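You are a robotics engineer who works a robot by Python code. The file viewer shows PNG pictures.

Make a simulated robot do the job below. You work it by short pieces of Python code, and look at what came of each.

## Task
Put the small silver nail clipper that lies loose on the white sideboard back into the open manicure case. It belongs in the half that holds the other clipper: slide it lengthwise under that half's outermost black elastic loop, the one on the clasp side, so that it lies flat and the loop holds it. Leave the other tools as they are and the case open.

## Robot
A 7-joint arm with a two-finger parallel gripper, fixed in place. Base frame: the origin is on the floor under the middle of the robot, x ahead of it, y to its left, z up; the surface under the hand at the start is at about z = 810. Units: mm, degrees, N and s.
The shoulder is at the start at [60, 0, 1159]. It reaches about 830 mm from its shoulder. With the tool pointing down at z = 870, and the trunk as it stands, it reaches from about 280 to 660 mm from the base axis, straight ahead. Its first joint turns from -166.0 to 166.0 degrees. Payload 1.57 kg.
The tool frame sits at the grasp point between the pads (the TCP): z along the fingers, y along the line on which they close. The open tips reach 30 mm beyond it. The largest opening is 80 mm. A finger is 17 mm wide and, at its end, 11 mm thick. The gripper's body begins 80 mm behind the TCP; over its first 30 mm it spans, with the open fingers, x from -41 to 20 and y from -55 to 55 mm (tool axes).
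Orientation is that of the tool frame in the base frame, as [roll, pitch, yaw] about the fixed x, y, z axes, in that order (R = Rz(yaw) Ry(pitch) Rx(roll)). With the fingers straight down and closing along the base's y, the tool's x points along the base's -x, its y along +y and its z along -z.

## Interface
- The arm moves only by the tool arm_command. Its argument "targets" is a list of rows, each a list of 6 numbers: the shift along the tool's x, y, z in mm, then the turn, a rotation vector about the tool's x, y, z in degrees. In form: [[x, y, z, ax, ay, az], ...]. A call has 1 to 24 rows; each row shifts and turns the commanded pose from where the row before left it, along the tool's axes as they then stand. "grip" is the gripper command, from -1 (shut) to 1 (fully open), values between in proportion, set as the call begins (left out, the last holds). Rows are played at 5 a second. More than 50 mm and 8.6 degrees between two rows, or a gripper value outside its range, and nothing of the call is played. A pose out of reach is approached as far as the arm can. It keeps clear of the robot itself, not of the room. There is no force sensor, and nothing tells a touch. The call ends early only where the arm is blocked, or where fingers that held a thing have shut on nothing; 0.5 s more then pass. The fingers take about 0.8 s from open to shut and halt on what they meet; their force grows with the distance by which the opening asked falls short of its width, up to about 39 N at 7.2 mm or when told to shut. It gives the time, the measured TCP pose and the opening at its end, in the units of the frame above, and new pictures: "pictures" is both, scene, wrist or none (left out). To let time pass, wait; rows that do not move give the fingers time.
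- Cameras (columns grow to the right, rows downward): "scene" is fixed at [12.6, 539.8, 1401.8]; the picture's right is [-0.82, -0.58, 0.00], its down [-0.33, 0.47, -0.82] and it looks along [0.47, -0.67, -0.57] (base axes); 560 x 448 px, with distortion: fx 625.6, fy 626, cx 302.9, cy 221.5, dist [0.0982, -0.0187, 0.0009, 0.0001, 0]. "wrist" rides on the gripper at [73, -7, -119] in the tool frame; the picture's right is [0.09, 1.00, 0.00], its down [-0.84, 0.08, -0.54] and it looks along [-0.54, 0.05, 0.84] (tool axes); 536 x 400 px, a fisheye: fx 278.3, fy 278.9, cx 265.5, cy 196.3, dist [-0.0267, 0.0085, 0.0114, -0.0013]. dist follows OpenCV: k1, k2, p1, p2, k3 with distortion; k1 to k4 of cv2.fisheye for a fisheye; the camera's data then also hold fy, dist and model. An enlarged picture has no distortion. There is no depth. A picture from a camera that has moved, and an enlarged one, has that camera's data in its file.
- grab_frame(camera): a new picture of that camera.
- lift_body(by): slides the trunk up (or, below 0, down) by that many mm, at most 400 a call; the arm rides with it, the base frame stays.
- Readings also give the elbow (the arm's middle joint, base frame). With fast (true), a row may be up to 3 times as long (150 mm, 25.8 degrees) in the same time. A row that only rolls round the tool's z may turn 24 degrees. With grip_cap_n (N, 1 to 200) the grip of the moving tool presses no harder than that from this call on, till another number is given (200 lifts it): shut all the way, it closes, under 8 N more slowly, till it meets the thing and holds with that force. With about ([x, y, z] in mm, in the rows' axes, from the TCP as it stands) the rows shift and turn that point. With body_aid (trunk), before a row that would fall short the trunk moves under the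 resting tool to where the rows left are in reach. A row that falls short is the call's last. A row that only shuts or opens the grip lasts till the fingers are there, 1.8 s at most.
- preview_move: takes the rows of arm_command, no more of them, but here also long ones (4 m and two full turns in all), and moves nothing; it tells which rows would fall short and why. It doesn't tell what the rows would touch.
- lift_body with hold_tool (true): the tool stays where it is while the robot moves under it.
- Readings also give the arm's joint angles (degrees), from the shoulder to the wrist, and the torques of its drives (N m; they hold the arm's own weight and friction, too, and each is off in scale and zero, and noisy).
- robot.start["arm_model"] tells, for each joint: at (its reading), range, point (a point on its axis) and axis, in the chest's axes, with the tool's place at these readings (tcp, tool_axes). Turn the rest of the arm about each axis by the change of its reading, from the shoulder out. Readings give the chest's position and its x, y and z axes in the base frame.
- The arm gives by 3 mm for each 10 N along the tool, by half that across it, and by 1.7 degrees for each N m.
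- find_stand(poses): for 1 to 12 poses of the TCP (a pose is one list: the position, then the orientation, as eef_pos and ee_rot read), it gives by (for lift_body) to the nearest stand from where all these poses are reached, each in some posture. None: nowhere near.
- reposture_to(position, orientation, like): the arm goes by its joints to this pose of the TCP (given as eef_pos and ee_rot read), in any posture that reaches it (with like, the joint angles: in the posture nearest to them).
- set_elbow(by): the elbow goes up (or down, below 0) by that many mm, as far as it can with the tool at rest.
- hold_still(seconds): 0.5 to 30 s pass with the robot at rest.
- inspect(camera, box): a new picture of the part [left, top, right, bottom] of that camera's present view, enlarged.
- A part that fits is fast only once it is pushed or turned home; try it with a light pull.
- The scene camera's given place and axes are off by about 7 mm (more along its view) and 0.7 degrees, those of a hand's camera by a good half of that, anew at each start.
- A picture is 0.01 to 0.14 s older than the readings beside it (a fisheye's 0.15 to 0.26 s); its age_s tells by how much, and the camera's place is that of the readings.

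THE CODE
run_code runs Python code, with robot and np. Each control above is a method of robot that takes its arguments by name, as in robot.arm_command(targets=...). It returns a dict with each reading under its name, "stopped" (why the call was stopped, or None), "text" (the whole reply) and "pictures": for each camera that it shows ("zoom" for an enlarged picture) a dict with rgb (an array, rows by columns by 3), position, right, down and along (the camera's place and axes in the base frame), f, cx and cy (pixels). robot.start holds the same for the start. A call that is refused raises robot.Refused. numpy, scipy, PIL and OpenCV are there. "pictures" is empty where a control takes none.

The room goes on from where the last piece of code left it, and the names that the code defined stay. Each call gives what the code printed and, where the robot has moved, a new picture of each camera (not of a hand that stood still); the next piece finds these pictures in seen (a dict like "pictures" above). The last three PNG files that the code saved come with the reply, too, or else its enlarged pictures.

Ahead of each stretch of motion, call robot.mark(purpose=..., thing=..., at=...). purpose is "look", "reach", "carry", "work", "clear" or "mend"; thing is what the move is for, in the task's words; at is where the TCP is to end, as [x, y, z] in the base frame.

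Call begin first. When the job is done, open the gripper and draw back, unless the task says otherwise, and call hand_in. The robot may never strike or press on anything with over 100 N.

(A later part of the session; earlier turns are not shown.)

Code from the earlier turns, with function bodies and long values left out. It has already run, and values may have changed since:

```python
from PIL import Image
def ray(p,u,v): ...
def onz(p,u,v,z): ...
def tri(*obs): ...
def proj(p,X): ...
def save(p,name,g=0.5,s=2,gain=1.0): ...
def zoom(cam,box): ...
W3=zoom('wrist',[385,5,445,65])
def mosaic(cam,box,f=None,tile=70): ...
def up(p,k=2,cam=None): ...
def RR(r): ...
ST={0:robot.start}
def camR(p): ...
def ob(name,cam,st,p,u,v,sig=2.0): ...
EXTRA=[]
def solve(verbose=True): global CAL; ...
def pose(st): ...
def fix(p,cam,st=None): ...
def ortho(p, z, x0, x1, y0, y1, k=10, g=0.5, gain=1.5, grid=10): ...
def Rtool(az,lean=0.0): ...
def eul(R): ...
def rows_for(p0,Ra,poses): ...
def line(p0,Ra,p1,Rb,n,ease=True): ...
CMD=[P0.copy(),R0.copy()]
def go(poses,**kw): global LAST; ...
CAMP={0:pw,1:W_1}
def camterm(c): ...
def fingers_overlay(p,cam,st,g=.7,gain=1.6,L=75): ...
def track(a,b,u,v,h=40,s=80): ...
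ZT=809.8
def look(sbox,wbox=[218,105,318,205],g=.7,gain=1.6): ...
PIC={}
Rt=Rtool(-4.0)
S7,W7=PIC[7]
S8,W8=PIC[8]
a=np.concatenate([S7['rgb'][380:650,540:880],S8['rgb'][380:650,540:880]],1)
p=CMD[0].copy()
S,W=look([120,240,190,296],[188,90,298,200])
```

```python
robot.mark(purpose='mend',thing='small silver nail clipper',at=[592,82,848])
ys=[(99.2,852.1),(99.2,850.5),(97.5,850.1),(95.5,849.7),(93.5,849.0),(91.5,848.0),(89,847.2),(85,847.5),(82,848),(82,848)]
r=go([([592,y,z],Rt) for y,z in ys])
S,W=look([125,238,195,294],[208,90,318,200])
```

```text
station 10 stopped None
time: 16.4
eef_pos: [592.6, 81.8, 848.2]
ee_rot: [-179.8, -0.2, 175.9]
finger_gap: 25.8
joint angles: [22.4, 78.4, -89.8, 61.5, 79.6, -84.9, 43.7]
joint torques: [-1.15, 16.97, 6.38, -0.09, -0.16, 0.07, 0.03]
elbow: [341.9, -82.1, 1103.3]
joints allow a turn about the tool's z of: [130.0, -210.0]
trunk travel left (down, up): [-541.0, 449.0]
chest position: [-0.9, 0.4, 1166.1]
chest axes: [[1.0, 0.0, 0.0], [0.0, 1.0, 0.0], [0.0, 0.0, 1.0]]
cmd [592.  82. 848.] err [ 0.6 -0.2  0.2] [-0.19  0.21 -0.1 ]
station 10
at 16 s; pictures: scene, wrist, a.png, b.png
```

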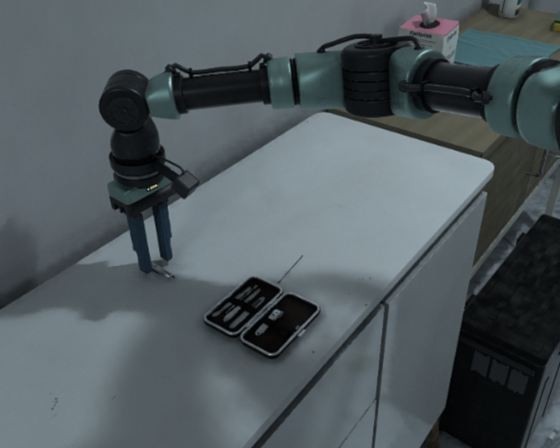

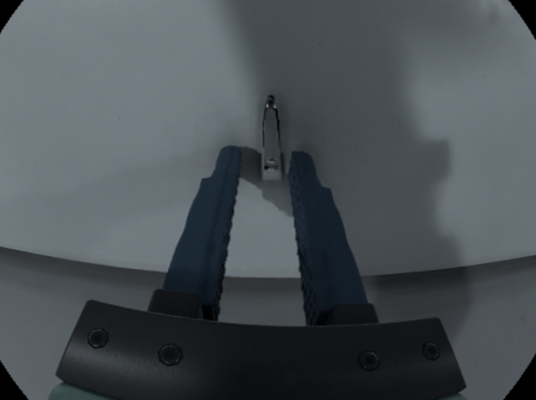

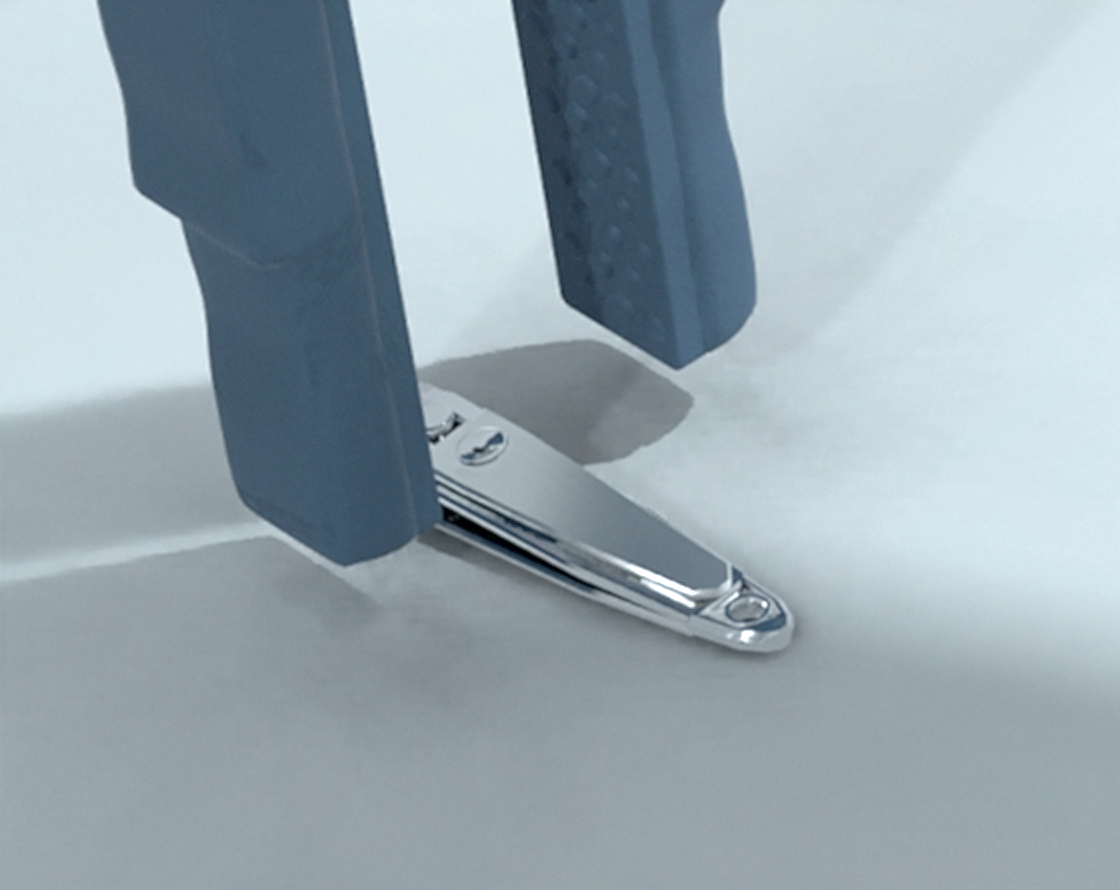

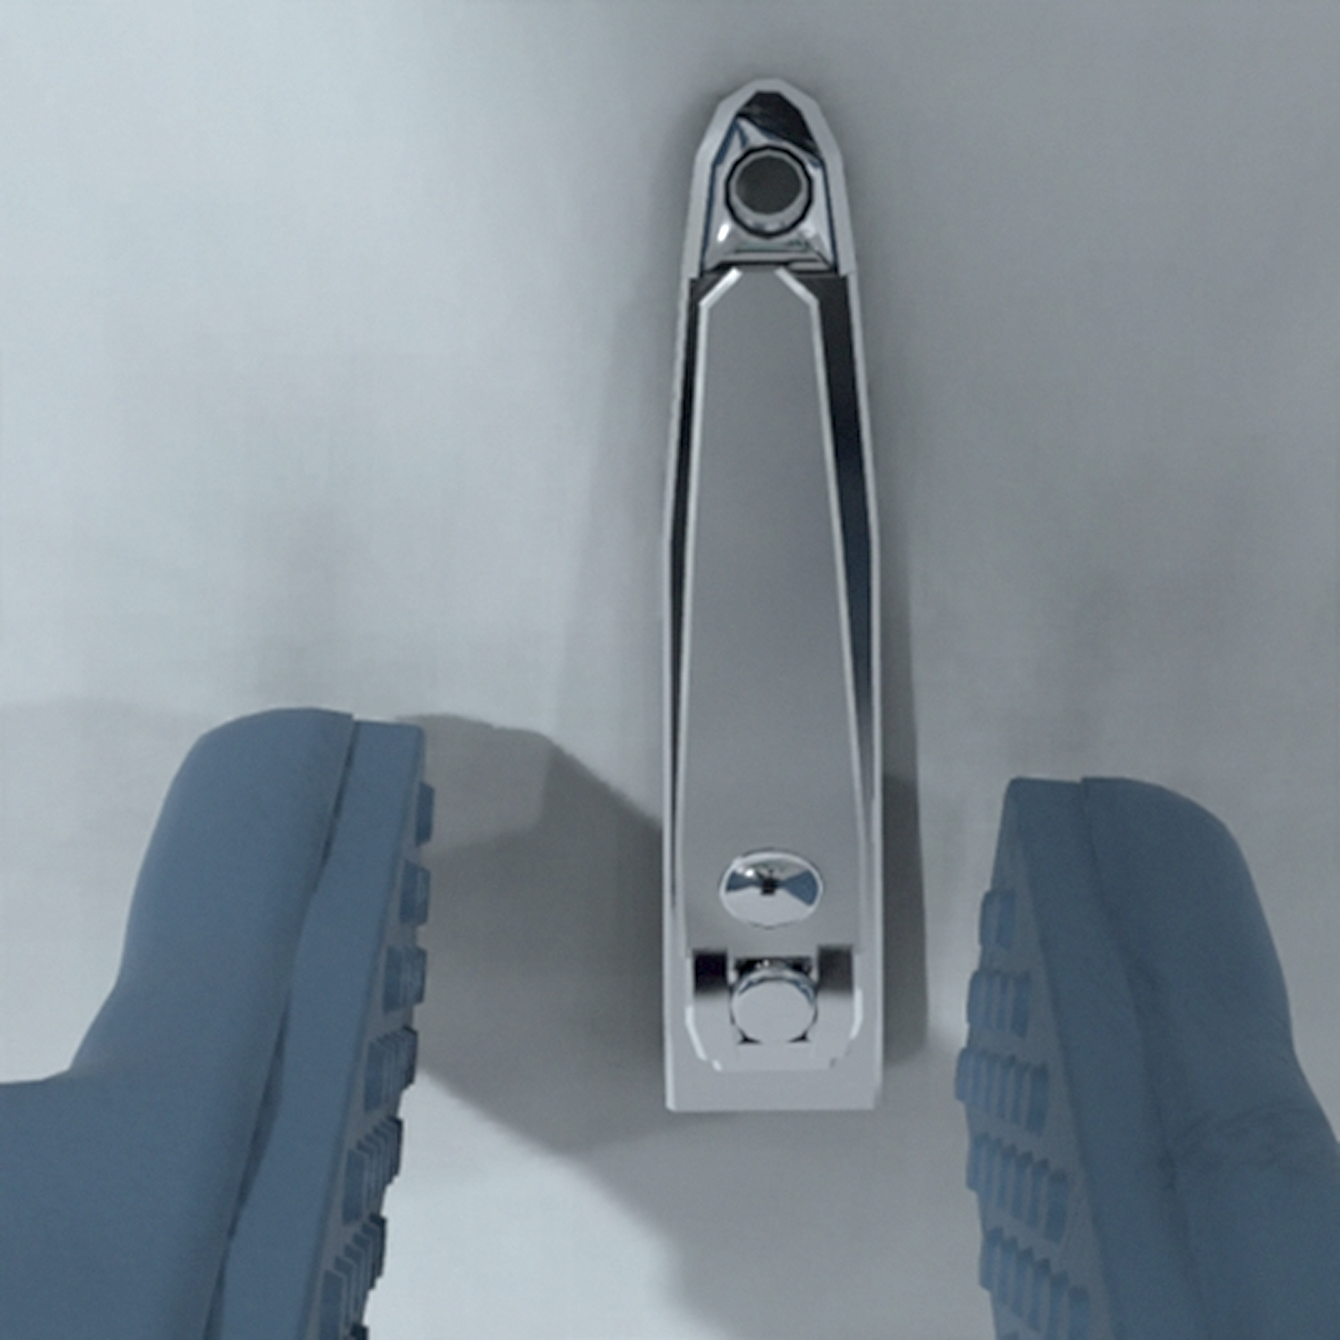

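```python
ob('F--','scene',10,S,563,300,3); ob('F+-','scene',10,S,680,372,3); ob('F++','scene',10,S,443,521,3)
ob('hole10','scene',10,S,746,608,3); ob('hole10','wrist',10,W,769,190,4)
ob('dim10','scene',10,S,482,445,3); ob('dim10','wrist',10,W,771,889,4)
EXTRA.append(lambda c:[(c['P']['dim10'][2]-c['P']['sdim'][2])/0.15,(c['P']['hole10'][2]-c['P']['shole'][2])/0.15])
solve(False); P=CAL['P']
print(pose(10)[0],pose(10)[0]-CMD[0],P['hole10'],P['dim10'],P['spot'])
w=fix(W,'wrist',10)
tipP=onz(w,767,79,P['hole10'][2]-0.7); a=onz(w,667,1110,ZT+5); b=onz(w,876,1109,ZT+5); headP=(a+b)/2
d=headP-tipP; print(tipP,a,b,headP,np.degrees(np.arctan2(d[1],d[0])),np.linalg.norm(d))
print(robot.preview_move(targets=rows_for(CMD[0],CMD[1],[([590,85,870],Rtool(0)),([480,50,875],Rtool(-45)),([364,33,860],Rtool(-87,-5)),([364,45,843],Rtool(-87,-2)),([362,35,843],Rtool(-90,-28))]))['text'])
```

```text
[591.75  82.39 848.35] [-0.25  0.39  0.35] [559.27  84.6  812.25] [591.42  85.56 816.58] [313.86  85.2  809.71]
[554.64  84.32 811.55] [604.94  80.6  814.8 ] [604.64  91.41 814.8 ] [604.79  86.   814.8 ] 1.921431604533373 50.283653842729755
every row is in reach
at 16 s; pictures: scene, wrist
```

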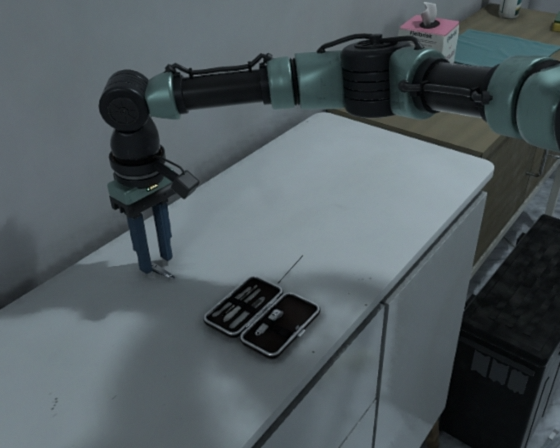

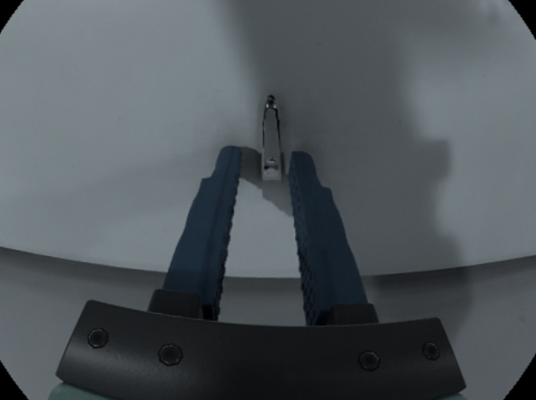

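```python
Rg=Rtool(2.0); u=d/np.linalg.norm(d); c=headP-15*u
pg=np.array([c[0]+0.2,c[1]+0.1,839.3]); print(pg)
robot.mark(purpose='reach',thing='small silver nail clipper',at=[float(v) for v in pg])
r=go([(pg+[0.3,-0.4,6],Rtool(1)),(pg+[0,0,1.5],Rg),(pg,Rg),(pg,Rg)])
S,W=look([125,240,195,296],[208,90,318,200])
```

```text
[590.03  85.6  839.3 ]
station 11 stopped None
time: 17.3
eef_pos: [590.4, 85.9, 840.6]
ee_rot: [-179.8, 0.0, -178.1]
finger_gap: 25.8
joint angles: [22.1, 77.6, -90.1, 61.5, 79.0, -84.1, 38.1]
joint torques: [-0.58, 16.38, 6.01, 0.19, -0.1, -0.02, 0.07]
elbow: [344.3, -80.6, 1102.2]
joints allow a turn about the tool's z of: [130.0, -210.0]
trunk travel left (down, up): [-541.0, 449.0]
chest position: [-1.0, 0.4, 1166.1]
chest axes: [[1.0, 0.0, 0.0001], [0.0, 1.0, 0.0], [-0.0001, 0.0, 1.0]]
cmd [590.03  85.6  839.3 ] err [0.37 0.3  1.3 ] [-0.2  -0.01 -0.1 ]
station 11
at 17 s; pictures: scene, wrist, a.png, b.png
```

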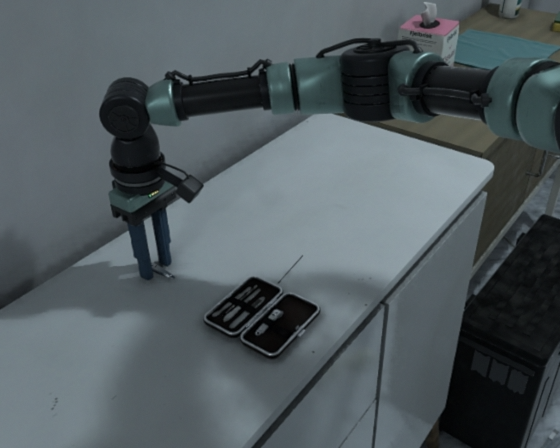

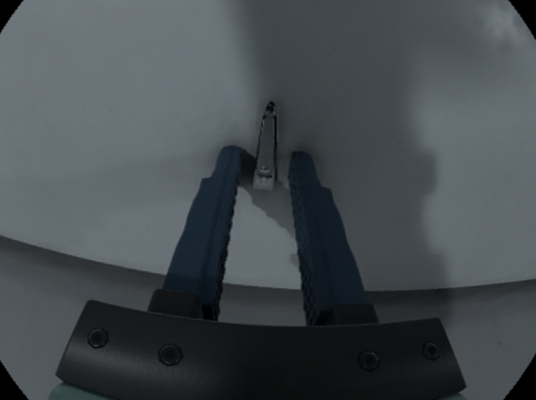

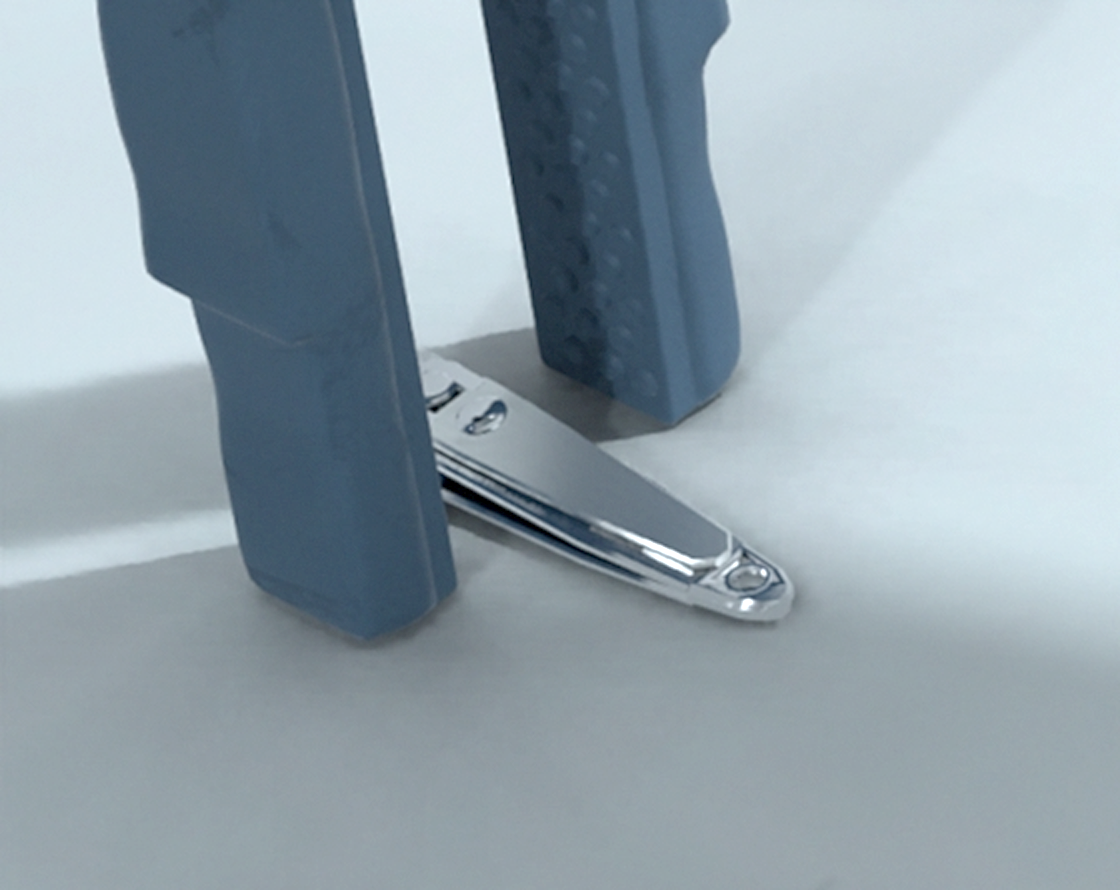

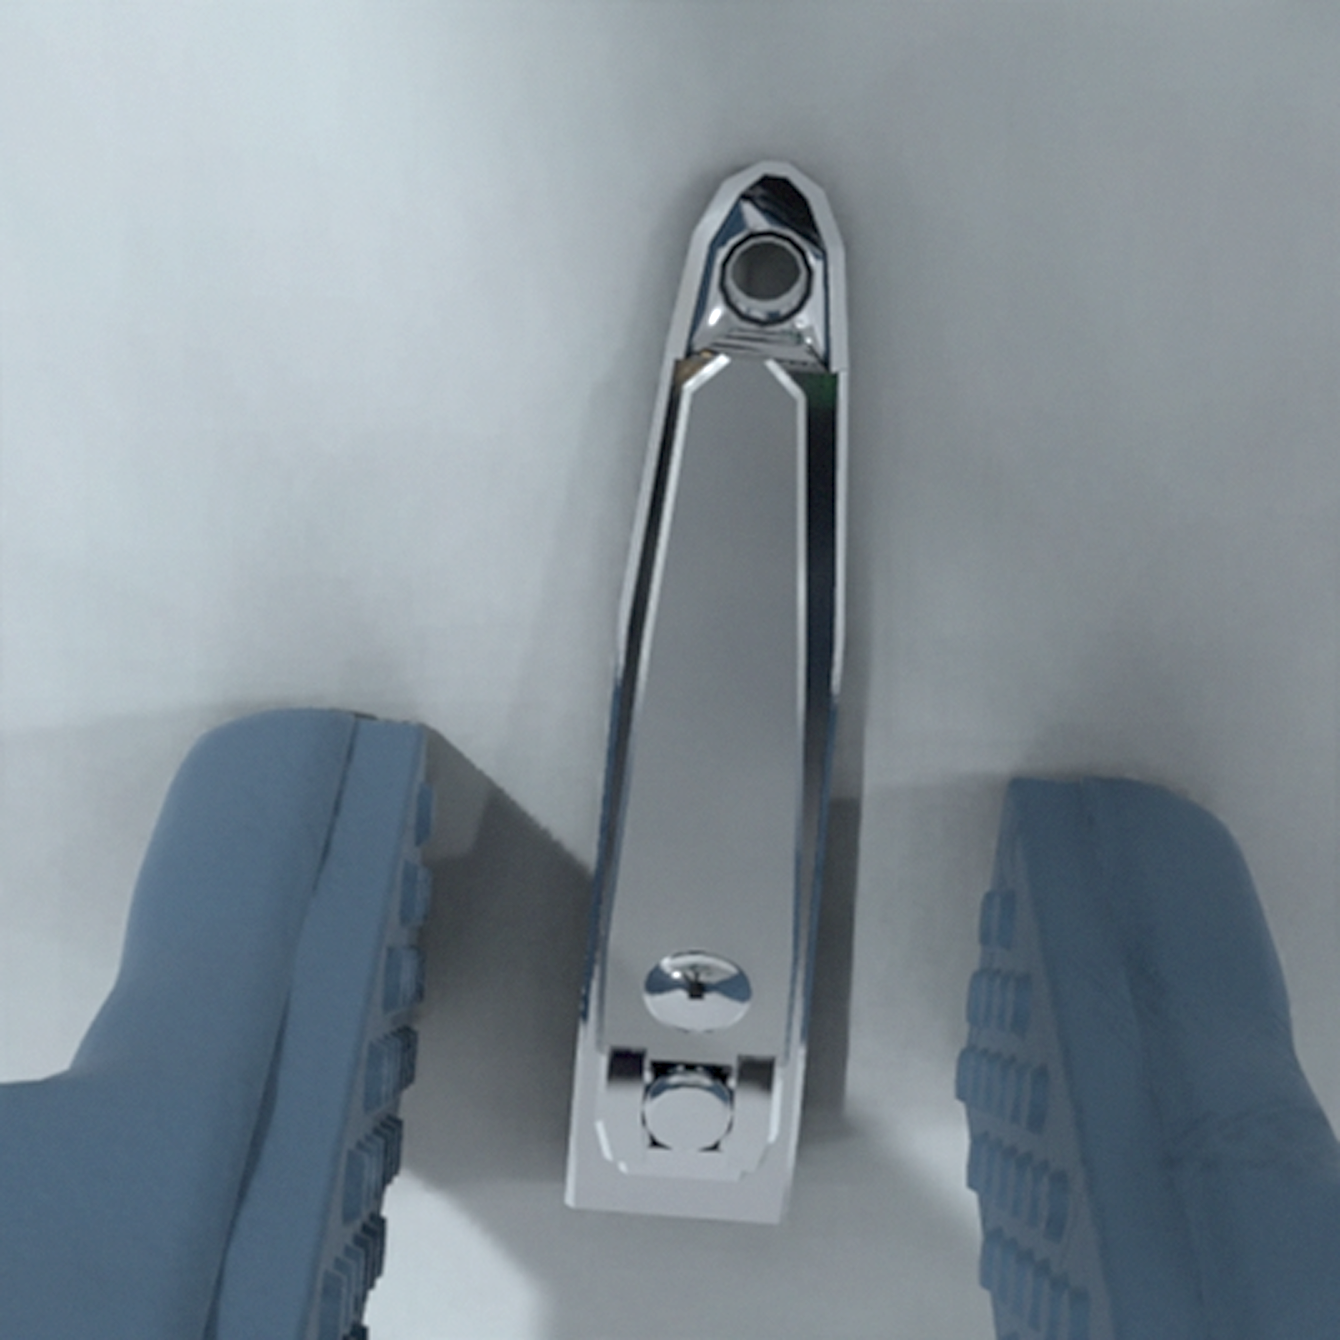

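```python
ob('F--','scene',11,S,541,361,3); ob('F+-','scene',11,S,670,426,3); ob('F++','scene',11,S,457,588,3)
ob('hole10','wrist',11,W,766,277,4); ob('dim10','wrist',11,W,697,992,4)
W11=W
r=go([(pg,Rg)],grip=-1,grip_cap_n=10)
W12=up(zoom('wrist',[208,90,318,200]),2.5); print('closed',track(W11,W12,766,277,50),track(W11,W12,688,1112,50))
robot.mark(purpose='carry',thing='small silver nail clipper',at=[363,38,845])
r=go([(pg+[0,0,3],Rg),(pg+[0,0,8],Rg),(pg+[0,0,8],Rg),(pg+[0,0,8],Rg)])
S,W=look([125,240,195,296],[208,90,318,200]); print('lifted',track(W11,W,766,277,50),track(W11,W,688,1112,50))
```

```text
station 12 stopped None
time: 18.9
eef_pos: [588.8, 87.1, 839.0]
ee_rot: [-179.9, 0.1, -178.2]
finger_gap: 10.1
joint angles: [22.2, 77.5, -90.0, 61.7, 79.0, -84.0, 38.2]
joint torques: [-0.84, 15.55, 5.27, 0.24, -0.06, 0.02, 0.08]
elbow: [342.1, -80.9, 1100.9]
joints allow a turn about the tool's z of: [130.0, -210.0]
trunk travel left (down, up): [-541.0, 449.0]
chest position: [-1.1, 0.4, 1166.1]
chest axes: [[1.0, 0.0, 0.0002], [0.0, 1.0, 0.0], [-0.0002, 0.0, 1.0]]
cmd [590.03  85.6  839.3 ] err [-1.23  1.5  -0.3 ] [-0.1 -0.1 -0.2]
closed (765, 286, 0.94) (687, 1119, 0.95)
station 13 stopped None
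time: 19.8
eef_pos: [590.4, 86.0, 848.1]
ee_rot: [-179.8, 0.1, -178.1]
finger_gap: 10.1
joint angles: [22.4, 79.1, -91.4, 62.3, 80.9, -83.8, 38.7]
joint torques: [-1.06, 16.88, 6.61, -0.22, -0.08, 0.04, 0.04]
elbow: [345.6, -84.1, 1111.9]
joints allow a turn about the tool's z of: [130.0, -210.0]
trunk travel left (down, up): [-541.0, 449.0]
chest position: [-0.9, 0.4, 1166.6]
chest axes: [[1.0, 0.0, 0.0], [0.0, 1.0, 0.0], [0.0, 0.0, 1.0]]
cmd [590.03  85.6  847.3 ] err [0.37 0.4  0.8 ] [-0.2  -0.11 -0.1 ]
station 13
lifted (765, 286, 0.73) (687, 1119, 0.95)
at 20 s; pictures: scene, wrist, a.png, b.png
```

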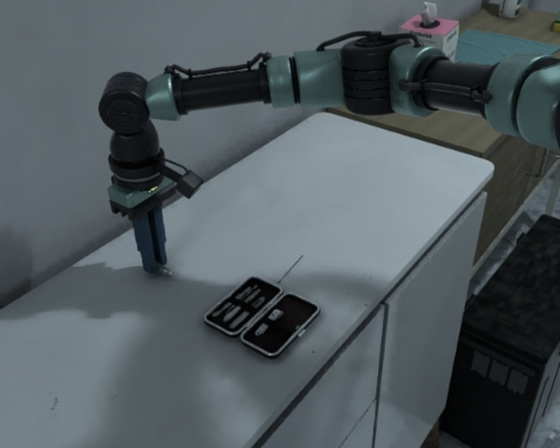

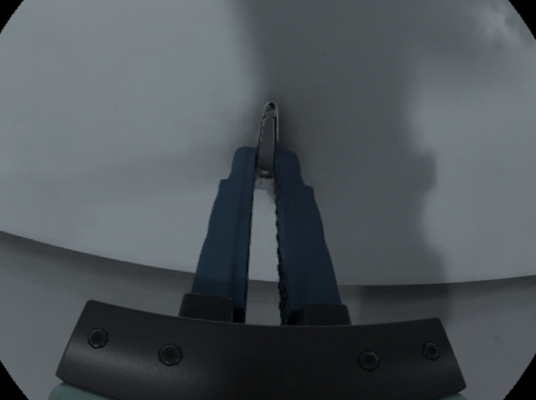

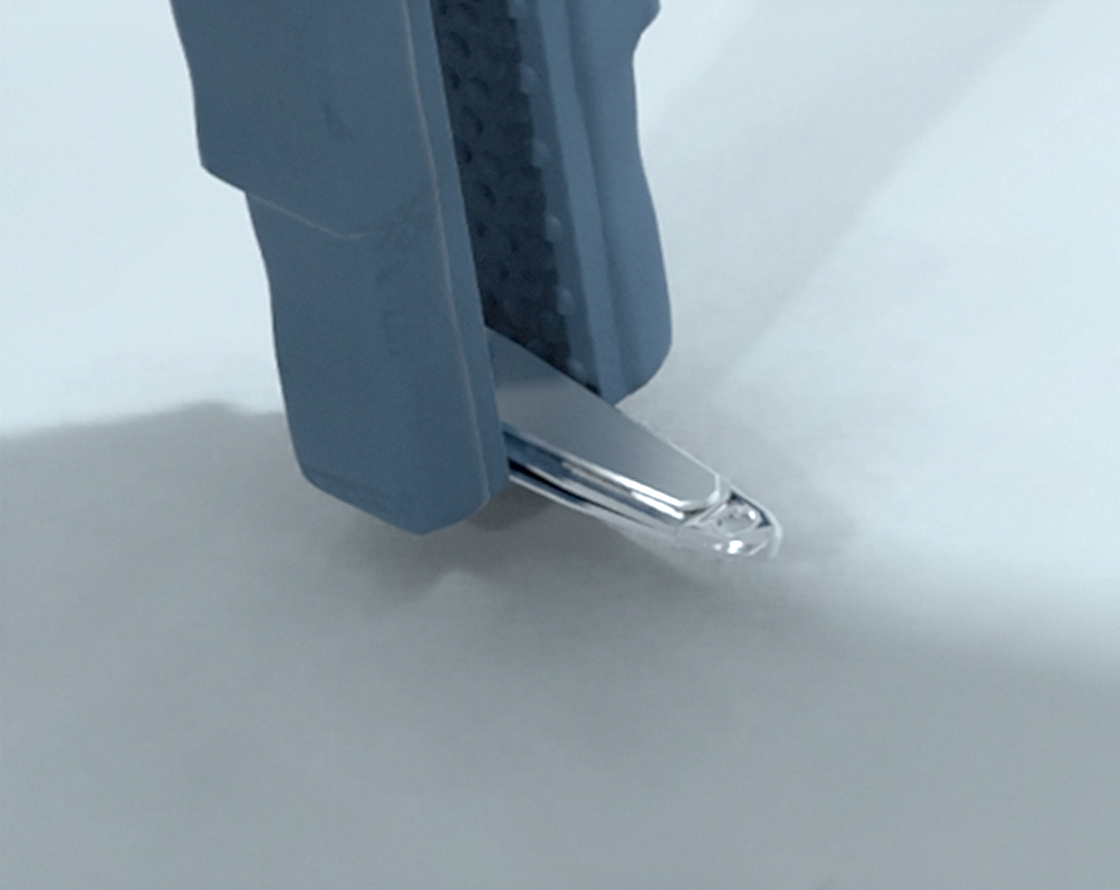

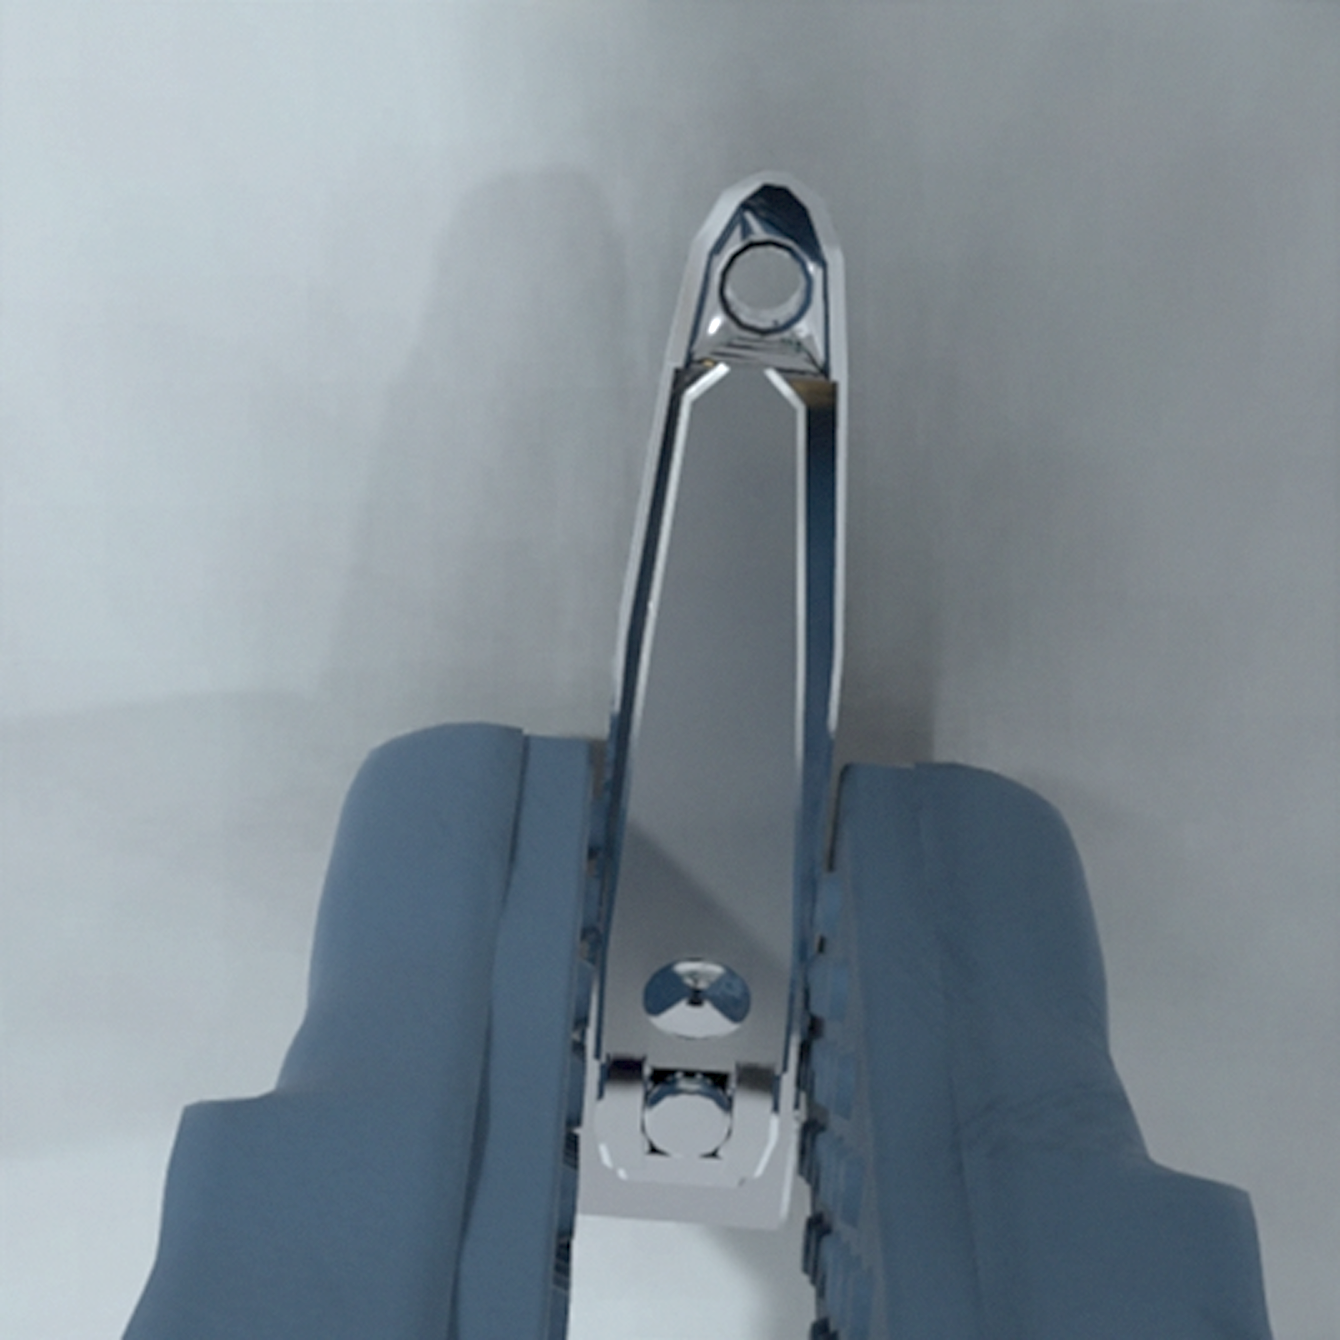

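```python
W13=W
ob('F++','scene',13,S,511,483,3)
ob('Thole','scene',13,S,733,517,3); ob('Thole','wrist',13,W,765,286,4)
path=line(CMD[0],CMD[1],[490,55,866],Rtool(-62),12); path.append(path[-1])
r=go(path)
k=max(ST); W=up(zoom('wrist',[208,90,318,200]),2.5); CAMP[k]=W; print(track(W13,W,765,286,50),track(W13,W,687,1119,50))
```

```text
station 14 stopped None
time: 22.8
eef_pos: [491.0, 55.7, 866.4]
ee_rot: [-179.7, -0.1, 117.9]
finger_gap: 10.1
joint angles: [42.4, 76.9, -90.3, 97.9, 77.1, -91.6, 117.6]
joint torques: [-0.72, 12.99, 7.56, 0.4, -0.19, 0.05, 0.03]
elbow: [295.8, -175.3, 1090.6]
joints allow a turn about the tool's z of: [60.0, -290.0]
trunk travel left (down, up): [-534.0, 456.0]
chest position: [0.6, 0.9, 1160.4]
chest axes: [[1.0, 0.0, 0.0001], [0.0, 1.0, 0.0001], [-0.0001, -0.0001, 1.0]]
cmd [490.  55. 866.] err [1.  0.7 0.4] [-0.05  0.31 -0.1 ]
(765, 285, 0.73) (687, 1119, 0.96)
at 23 s; pictures: scene, wrist, 124_zoom.png
```

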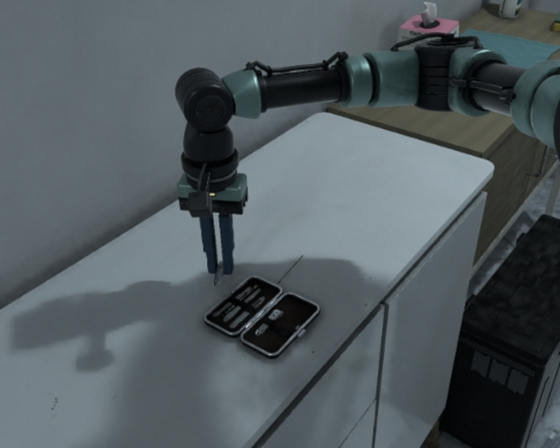

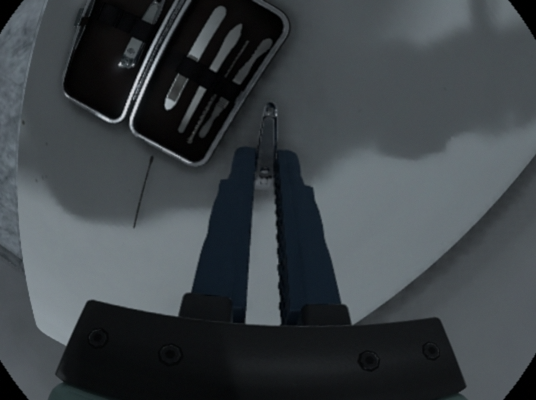

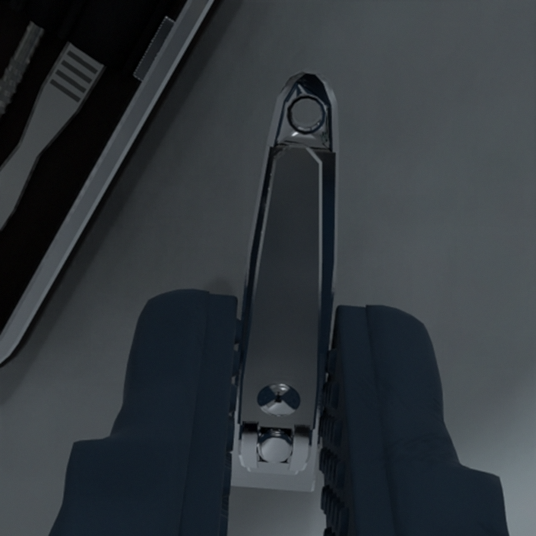

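```python
WM14=mosaic('wrist',[100,0,300,180],2.5); S14=up(zoom('scene',[185,245,255,301]))
Image.fromarray(fingers_overlay(WM14,'wrist',14,g=.55)).save('a.png'); Image.fromarray(fingers_overlay(S14,'scene',14)).save('b.png')
```

```text
at 23 s; pictures: a.png, b.png
```

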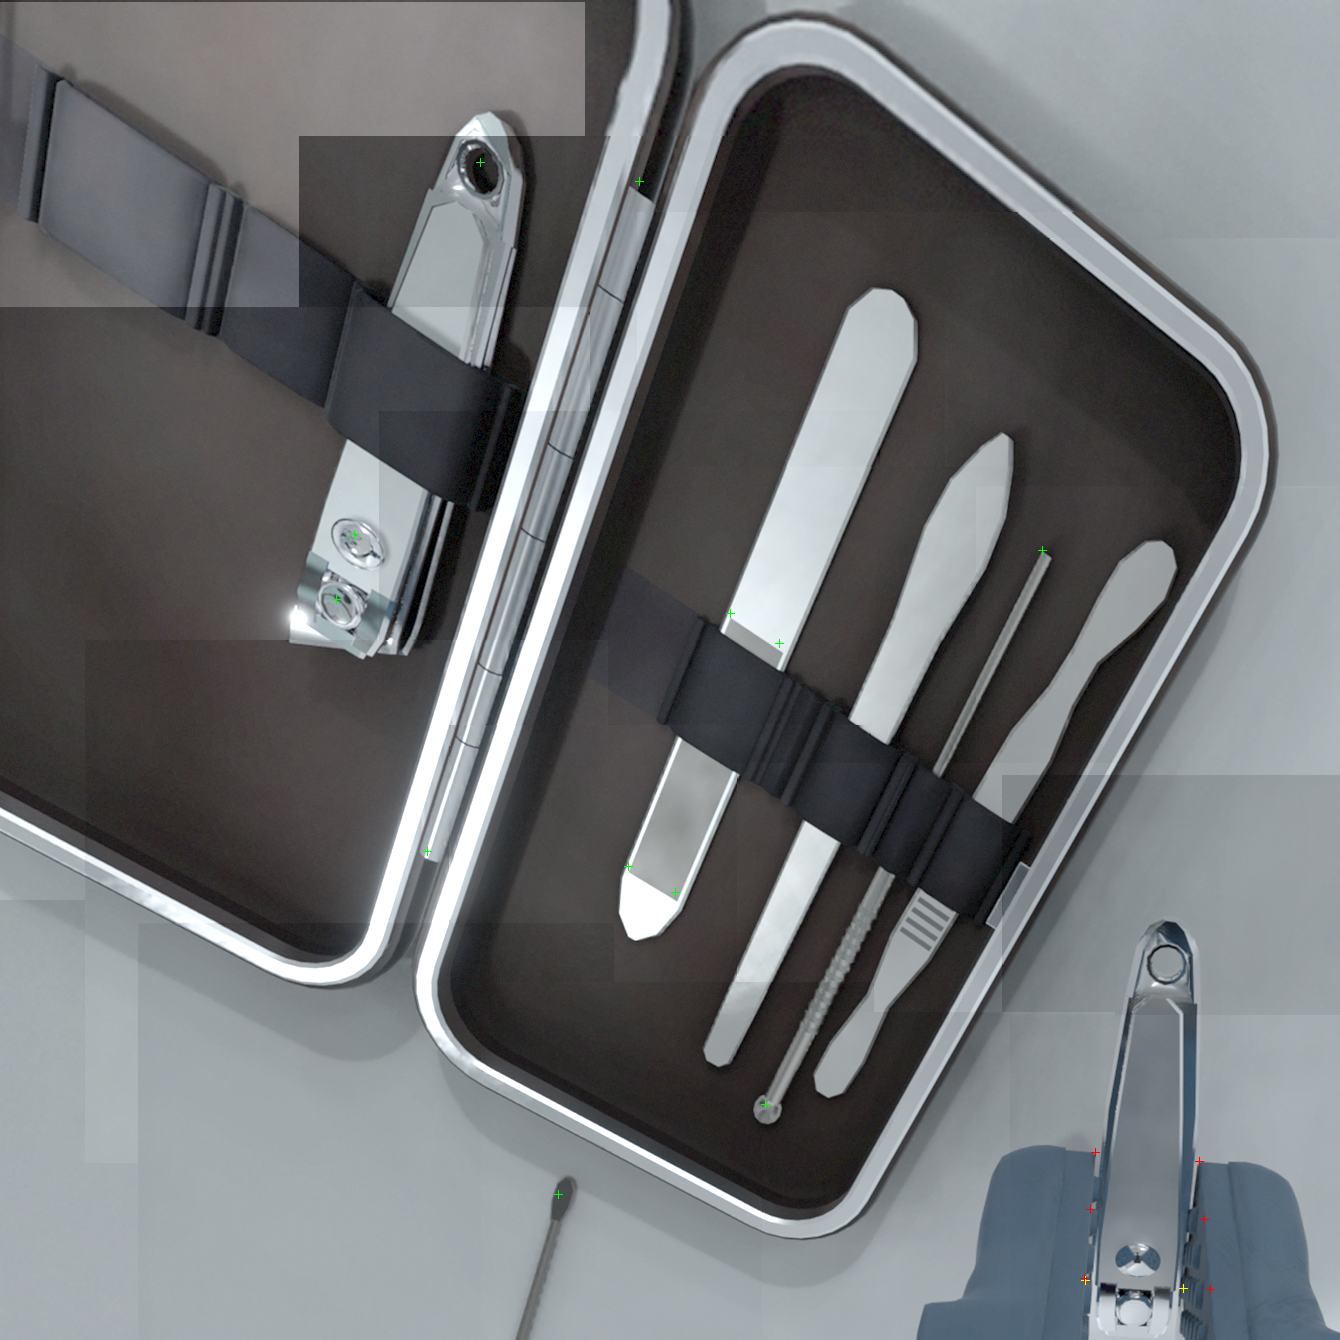

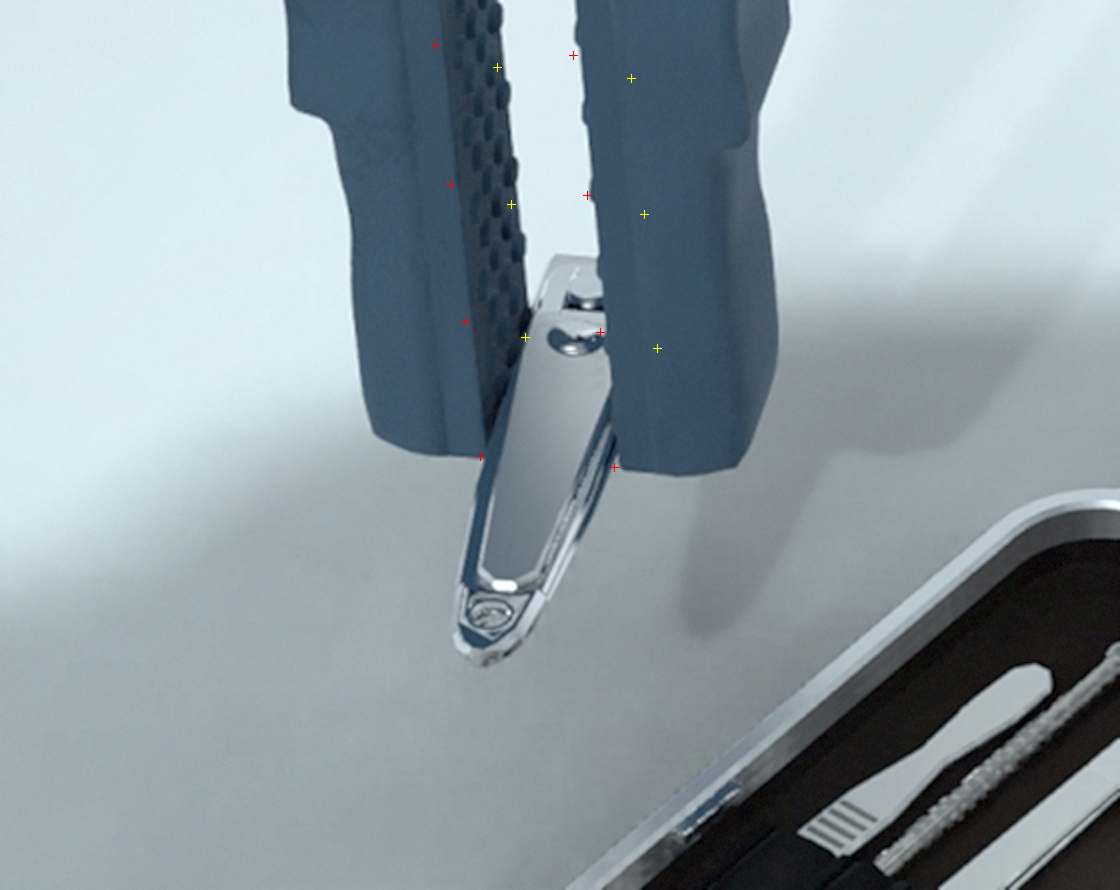

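```python
for n,b in [('bhole',(478,168)),('bdim',(358,543)),('bpin',(338,605)),('f1',(679,900)),('f2',(630,872)),('f3',(782,651)),('f4',(732,619)),('cur',(1046,555)),('ball',(767,1109)),('spoon',(563,1198))]:
    ob(n,'wrist',14,WM14,*b,2.5)
ob('F++','scene',14,S14,483,458,3); ob('F+-','scene',14,S14,620,469,3); ob('Thole','scene',14,S14,490,613,3); ob('Thole','wrist',14,W,765,285,4)
ob('Tdim','scene',14,S14,575,338,3); ob('Tdim','wrist',14,W,697,999,4)
solve(False); P=CAL['P']
print(pose(14)[0],pose(14)[0]-CMD[0]); 
for n in ('Thole','Tdim','bhole','bdim','spot','f2','hole10'): print(n,P[n])
path=line(CMD[0],CMD[1],[364,33,858],Rtool(-87,-2),8); path+= [path[-1]]
pv=robot.preview_move(targets=rows_for(CMD[0],CMD[1],path))['text']; print(pv)
if 'every row' in pv:
    r=go(path)
    S,W=look([252,275,332,339],[185,35,355,205],g=.5)
```

```text
[490.34  56.04 866.65] [0.34 1.04 0.65]
Thole [30.39 -0.13 27.88]
Tdim [-1.85 -0.18 23.84]
bhole [387.51 103.14 815.35]
bdim [387.83  69.09 819.72]
spot [313.94  85.21 809.89]
f2 [421.23  51.85 813.75]
hole10 [559.34  84.68 812.4 ]
every row is in reach
station 15 stopped None
time: 25.0
eef_pos: [363.4, 35.0, 857.6]
ee_rot: [-179.6, 1.9, 92.8]
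finger_gap: 10.1
joint angles: [58.9, 72.7, -97.3, 128.3, 71.5, -97.1, 156.8]
joint torques: [-1.11, 10.2, 6.54, 0.47, -0.08, 0.03, 0.03]
elbow: [230.3, -228.0, 1065.8]
joints allow a turn about the tool's z of: [20.0, -330.0]
trunk travel left (down, up): [-534.0, 456.0]
chest position: [0.6, 1.0, 1160.4]
chest axes: [[1.0, 0.0, 0.0], [0.0, 1.0, 0.0], [0.0, 0.0, 1.0]]
cmd [364.  33. 858.] err [-0.6  2.  -0.4] [ 0.08  0.4  -0.21]
station 15
at 25 s; pictures: scene, wrist, a.png, b.png
```

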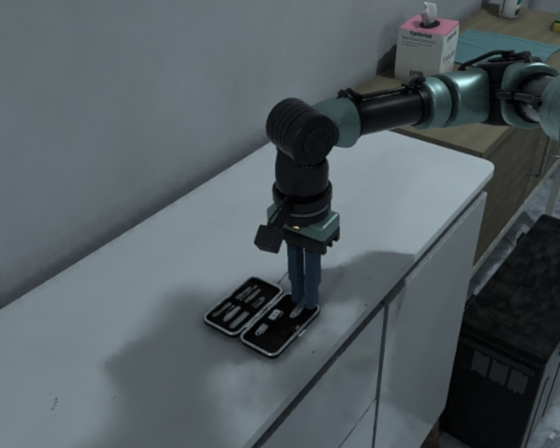

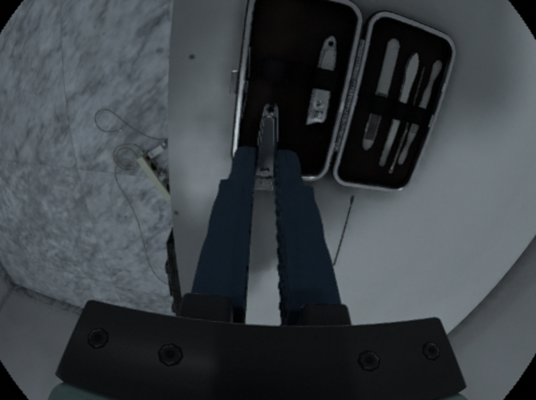

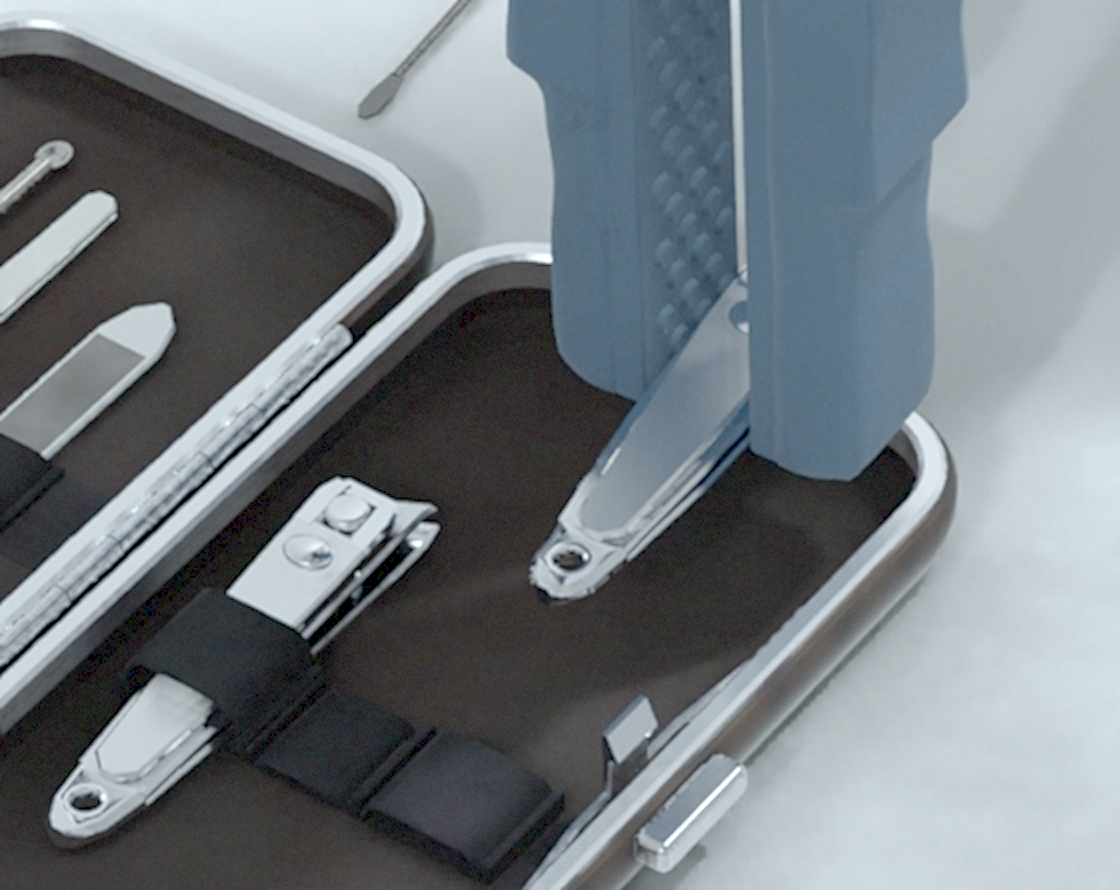

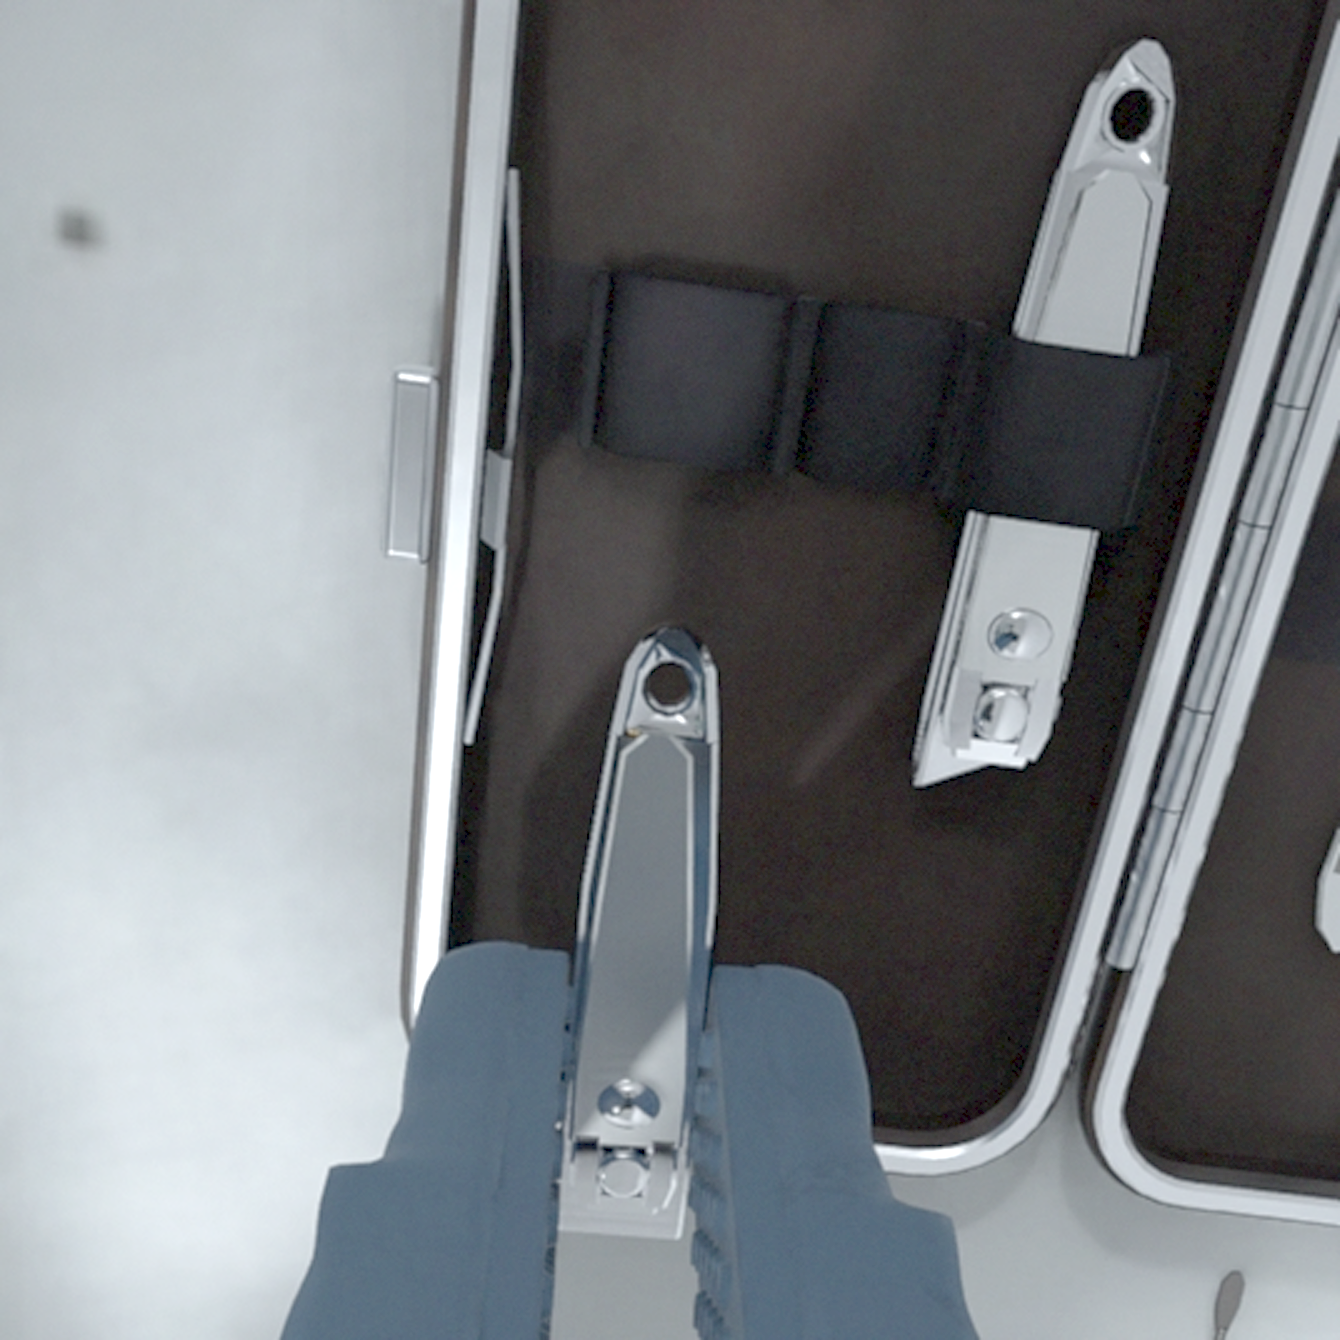

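```python
S15,W15=S,W
for n,b in [('bhole',(1131,116)),('bdim',(1021,633)),('bpin',(1002,716)),('spot',(78,228)),('spoon',(1229,1297))]: ob(n,'wrist',15,W,*b,3)
ob('F+-','scene',15,S,750,451,3); ob('Thole','scene',15,S,569,557,3); ob('Thole','wrist',15,W,670,688,3)
ob('bcor','scene',15,S,436,504,3); ob('bcor','wrist',15,W,919,786,3)
ob('spr','wrist',15,W,470,743,3); ob('spr','wrist',0,up(W3),372,355,3)
solve(False); P=CAL['P']
print(pose(15)[0],pose(15)[0]-CMD[0],np.array(eul(pose(15)[1])))
for n in ('Thole','Tdim','bhole','bdim','spot','f2','bcor','spr'): print(n,P[n])
def zavg(cam,box,n=6,k=2):
    zs=[zoom(cam,box) for i in range(n)]; o=dict(zs[0]); o['rgb']=np.mean([z['rgb'] for z in zs],0).astype(np.float32); return up(o,k)
SL=zavg('scene',[268,322,296,344]); save(SL,'a.png',.6,1,6)
WL=zavg('wrist',[243,50,303,110]); save(WL,'b.png',.7,1,4)
im=ortho(fix(W15,'wrist',15),819.8,335,400,18,112,k=14,grid=5); Image.fromarray(im).save('c.png')
```

```text
[363.21  34.84 858.35] [-0.79  1.84  0.35] [-179.6     1.92   92.8 ]
Thole [30.28 -0.12 27.86]
Tdim [-1.95 -0.19 23.83]
bhole [387.78 103.02 815.04]
bdim [388.16  69.09 819.45]
spot [314.29  85.28 809.55]
f2 [421.52  51.86 813.48]
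bcor [383.51  55.41 817.47]
spr [346.76  53.99 818.12]
at 25 s; pictures: a.png, b.png, c.png
```

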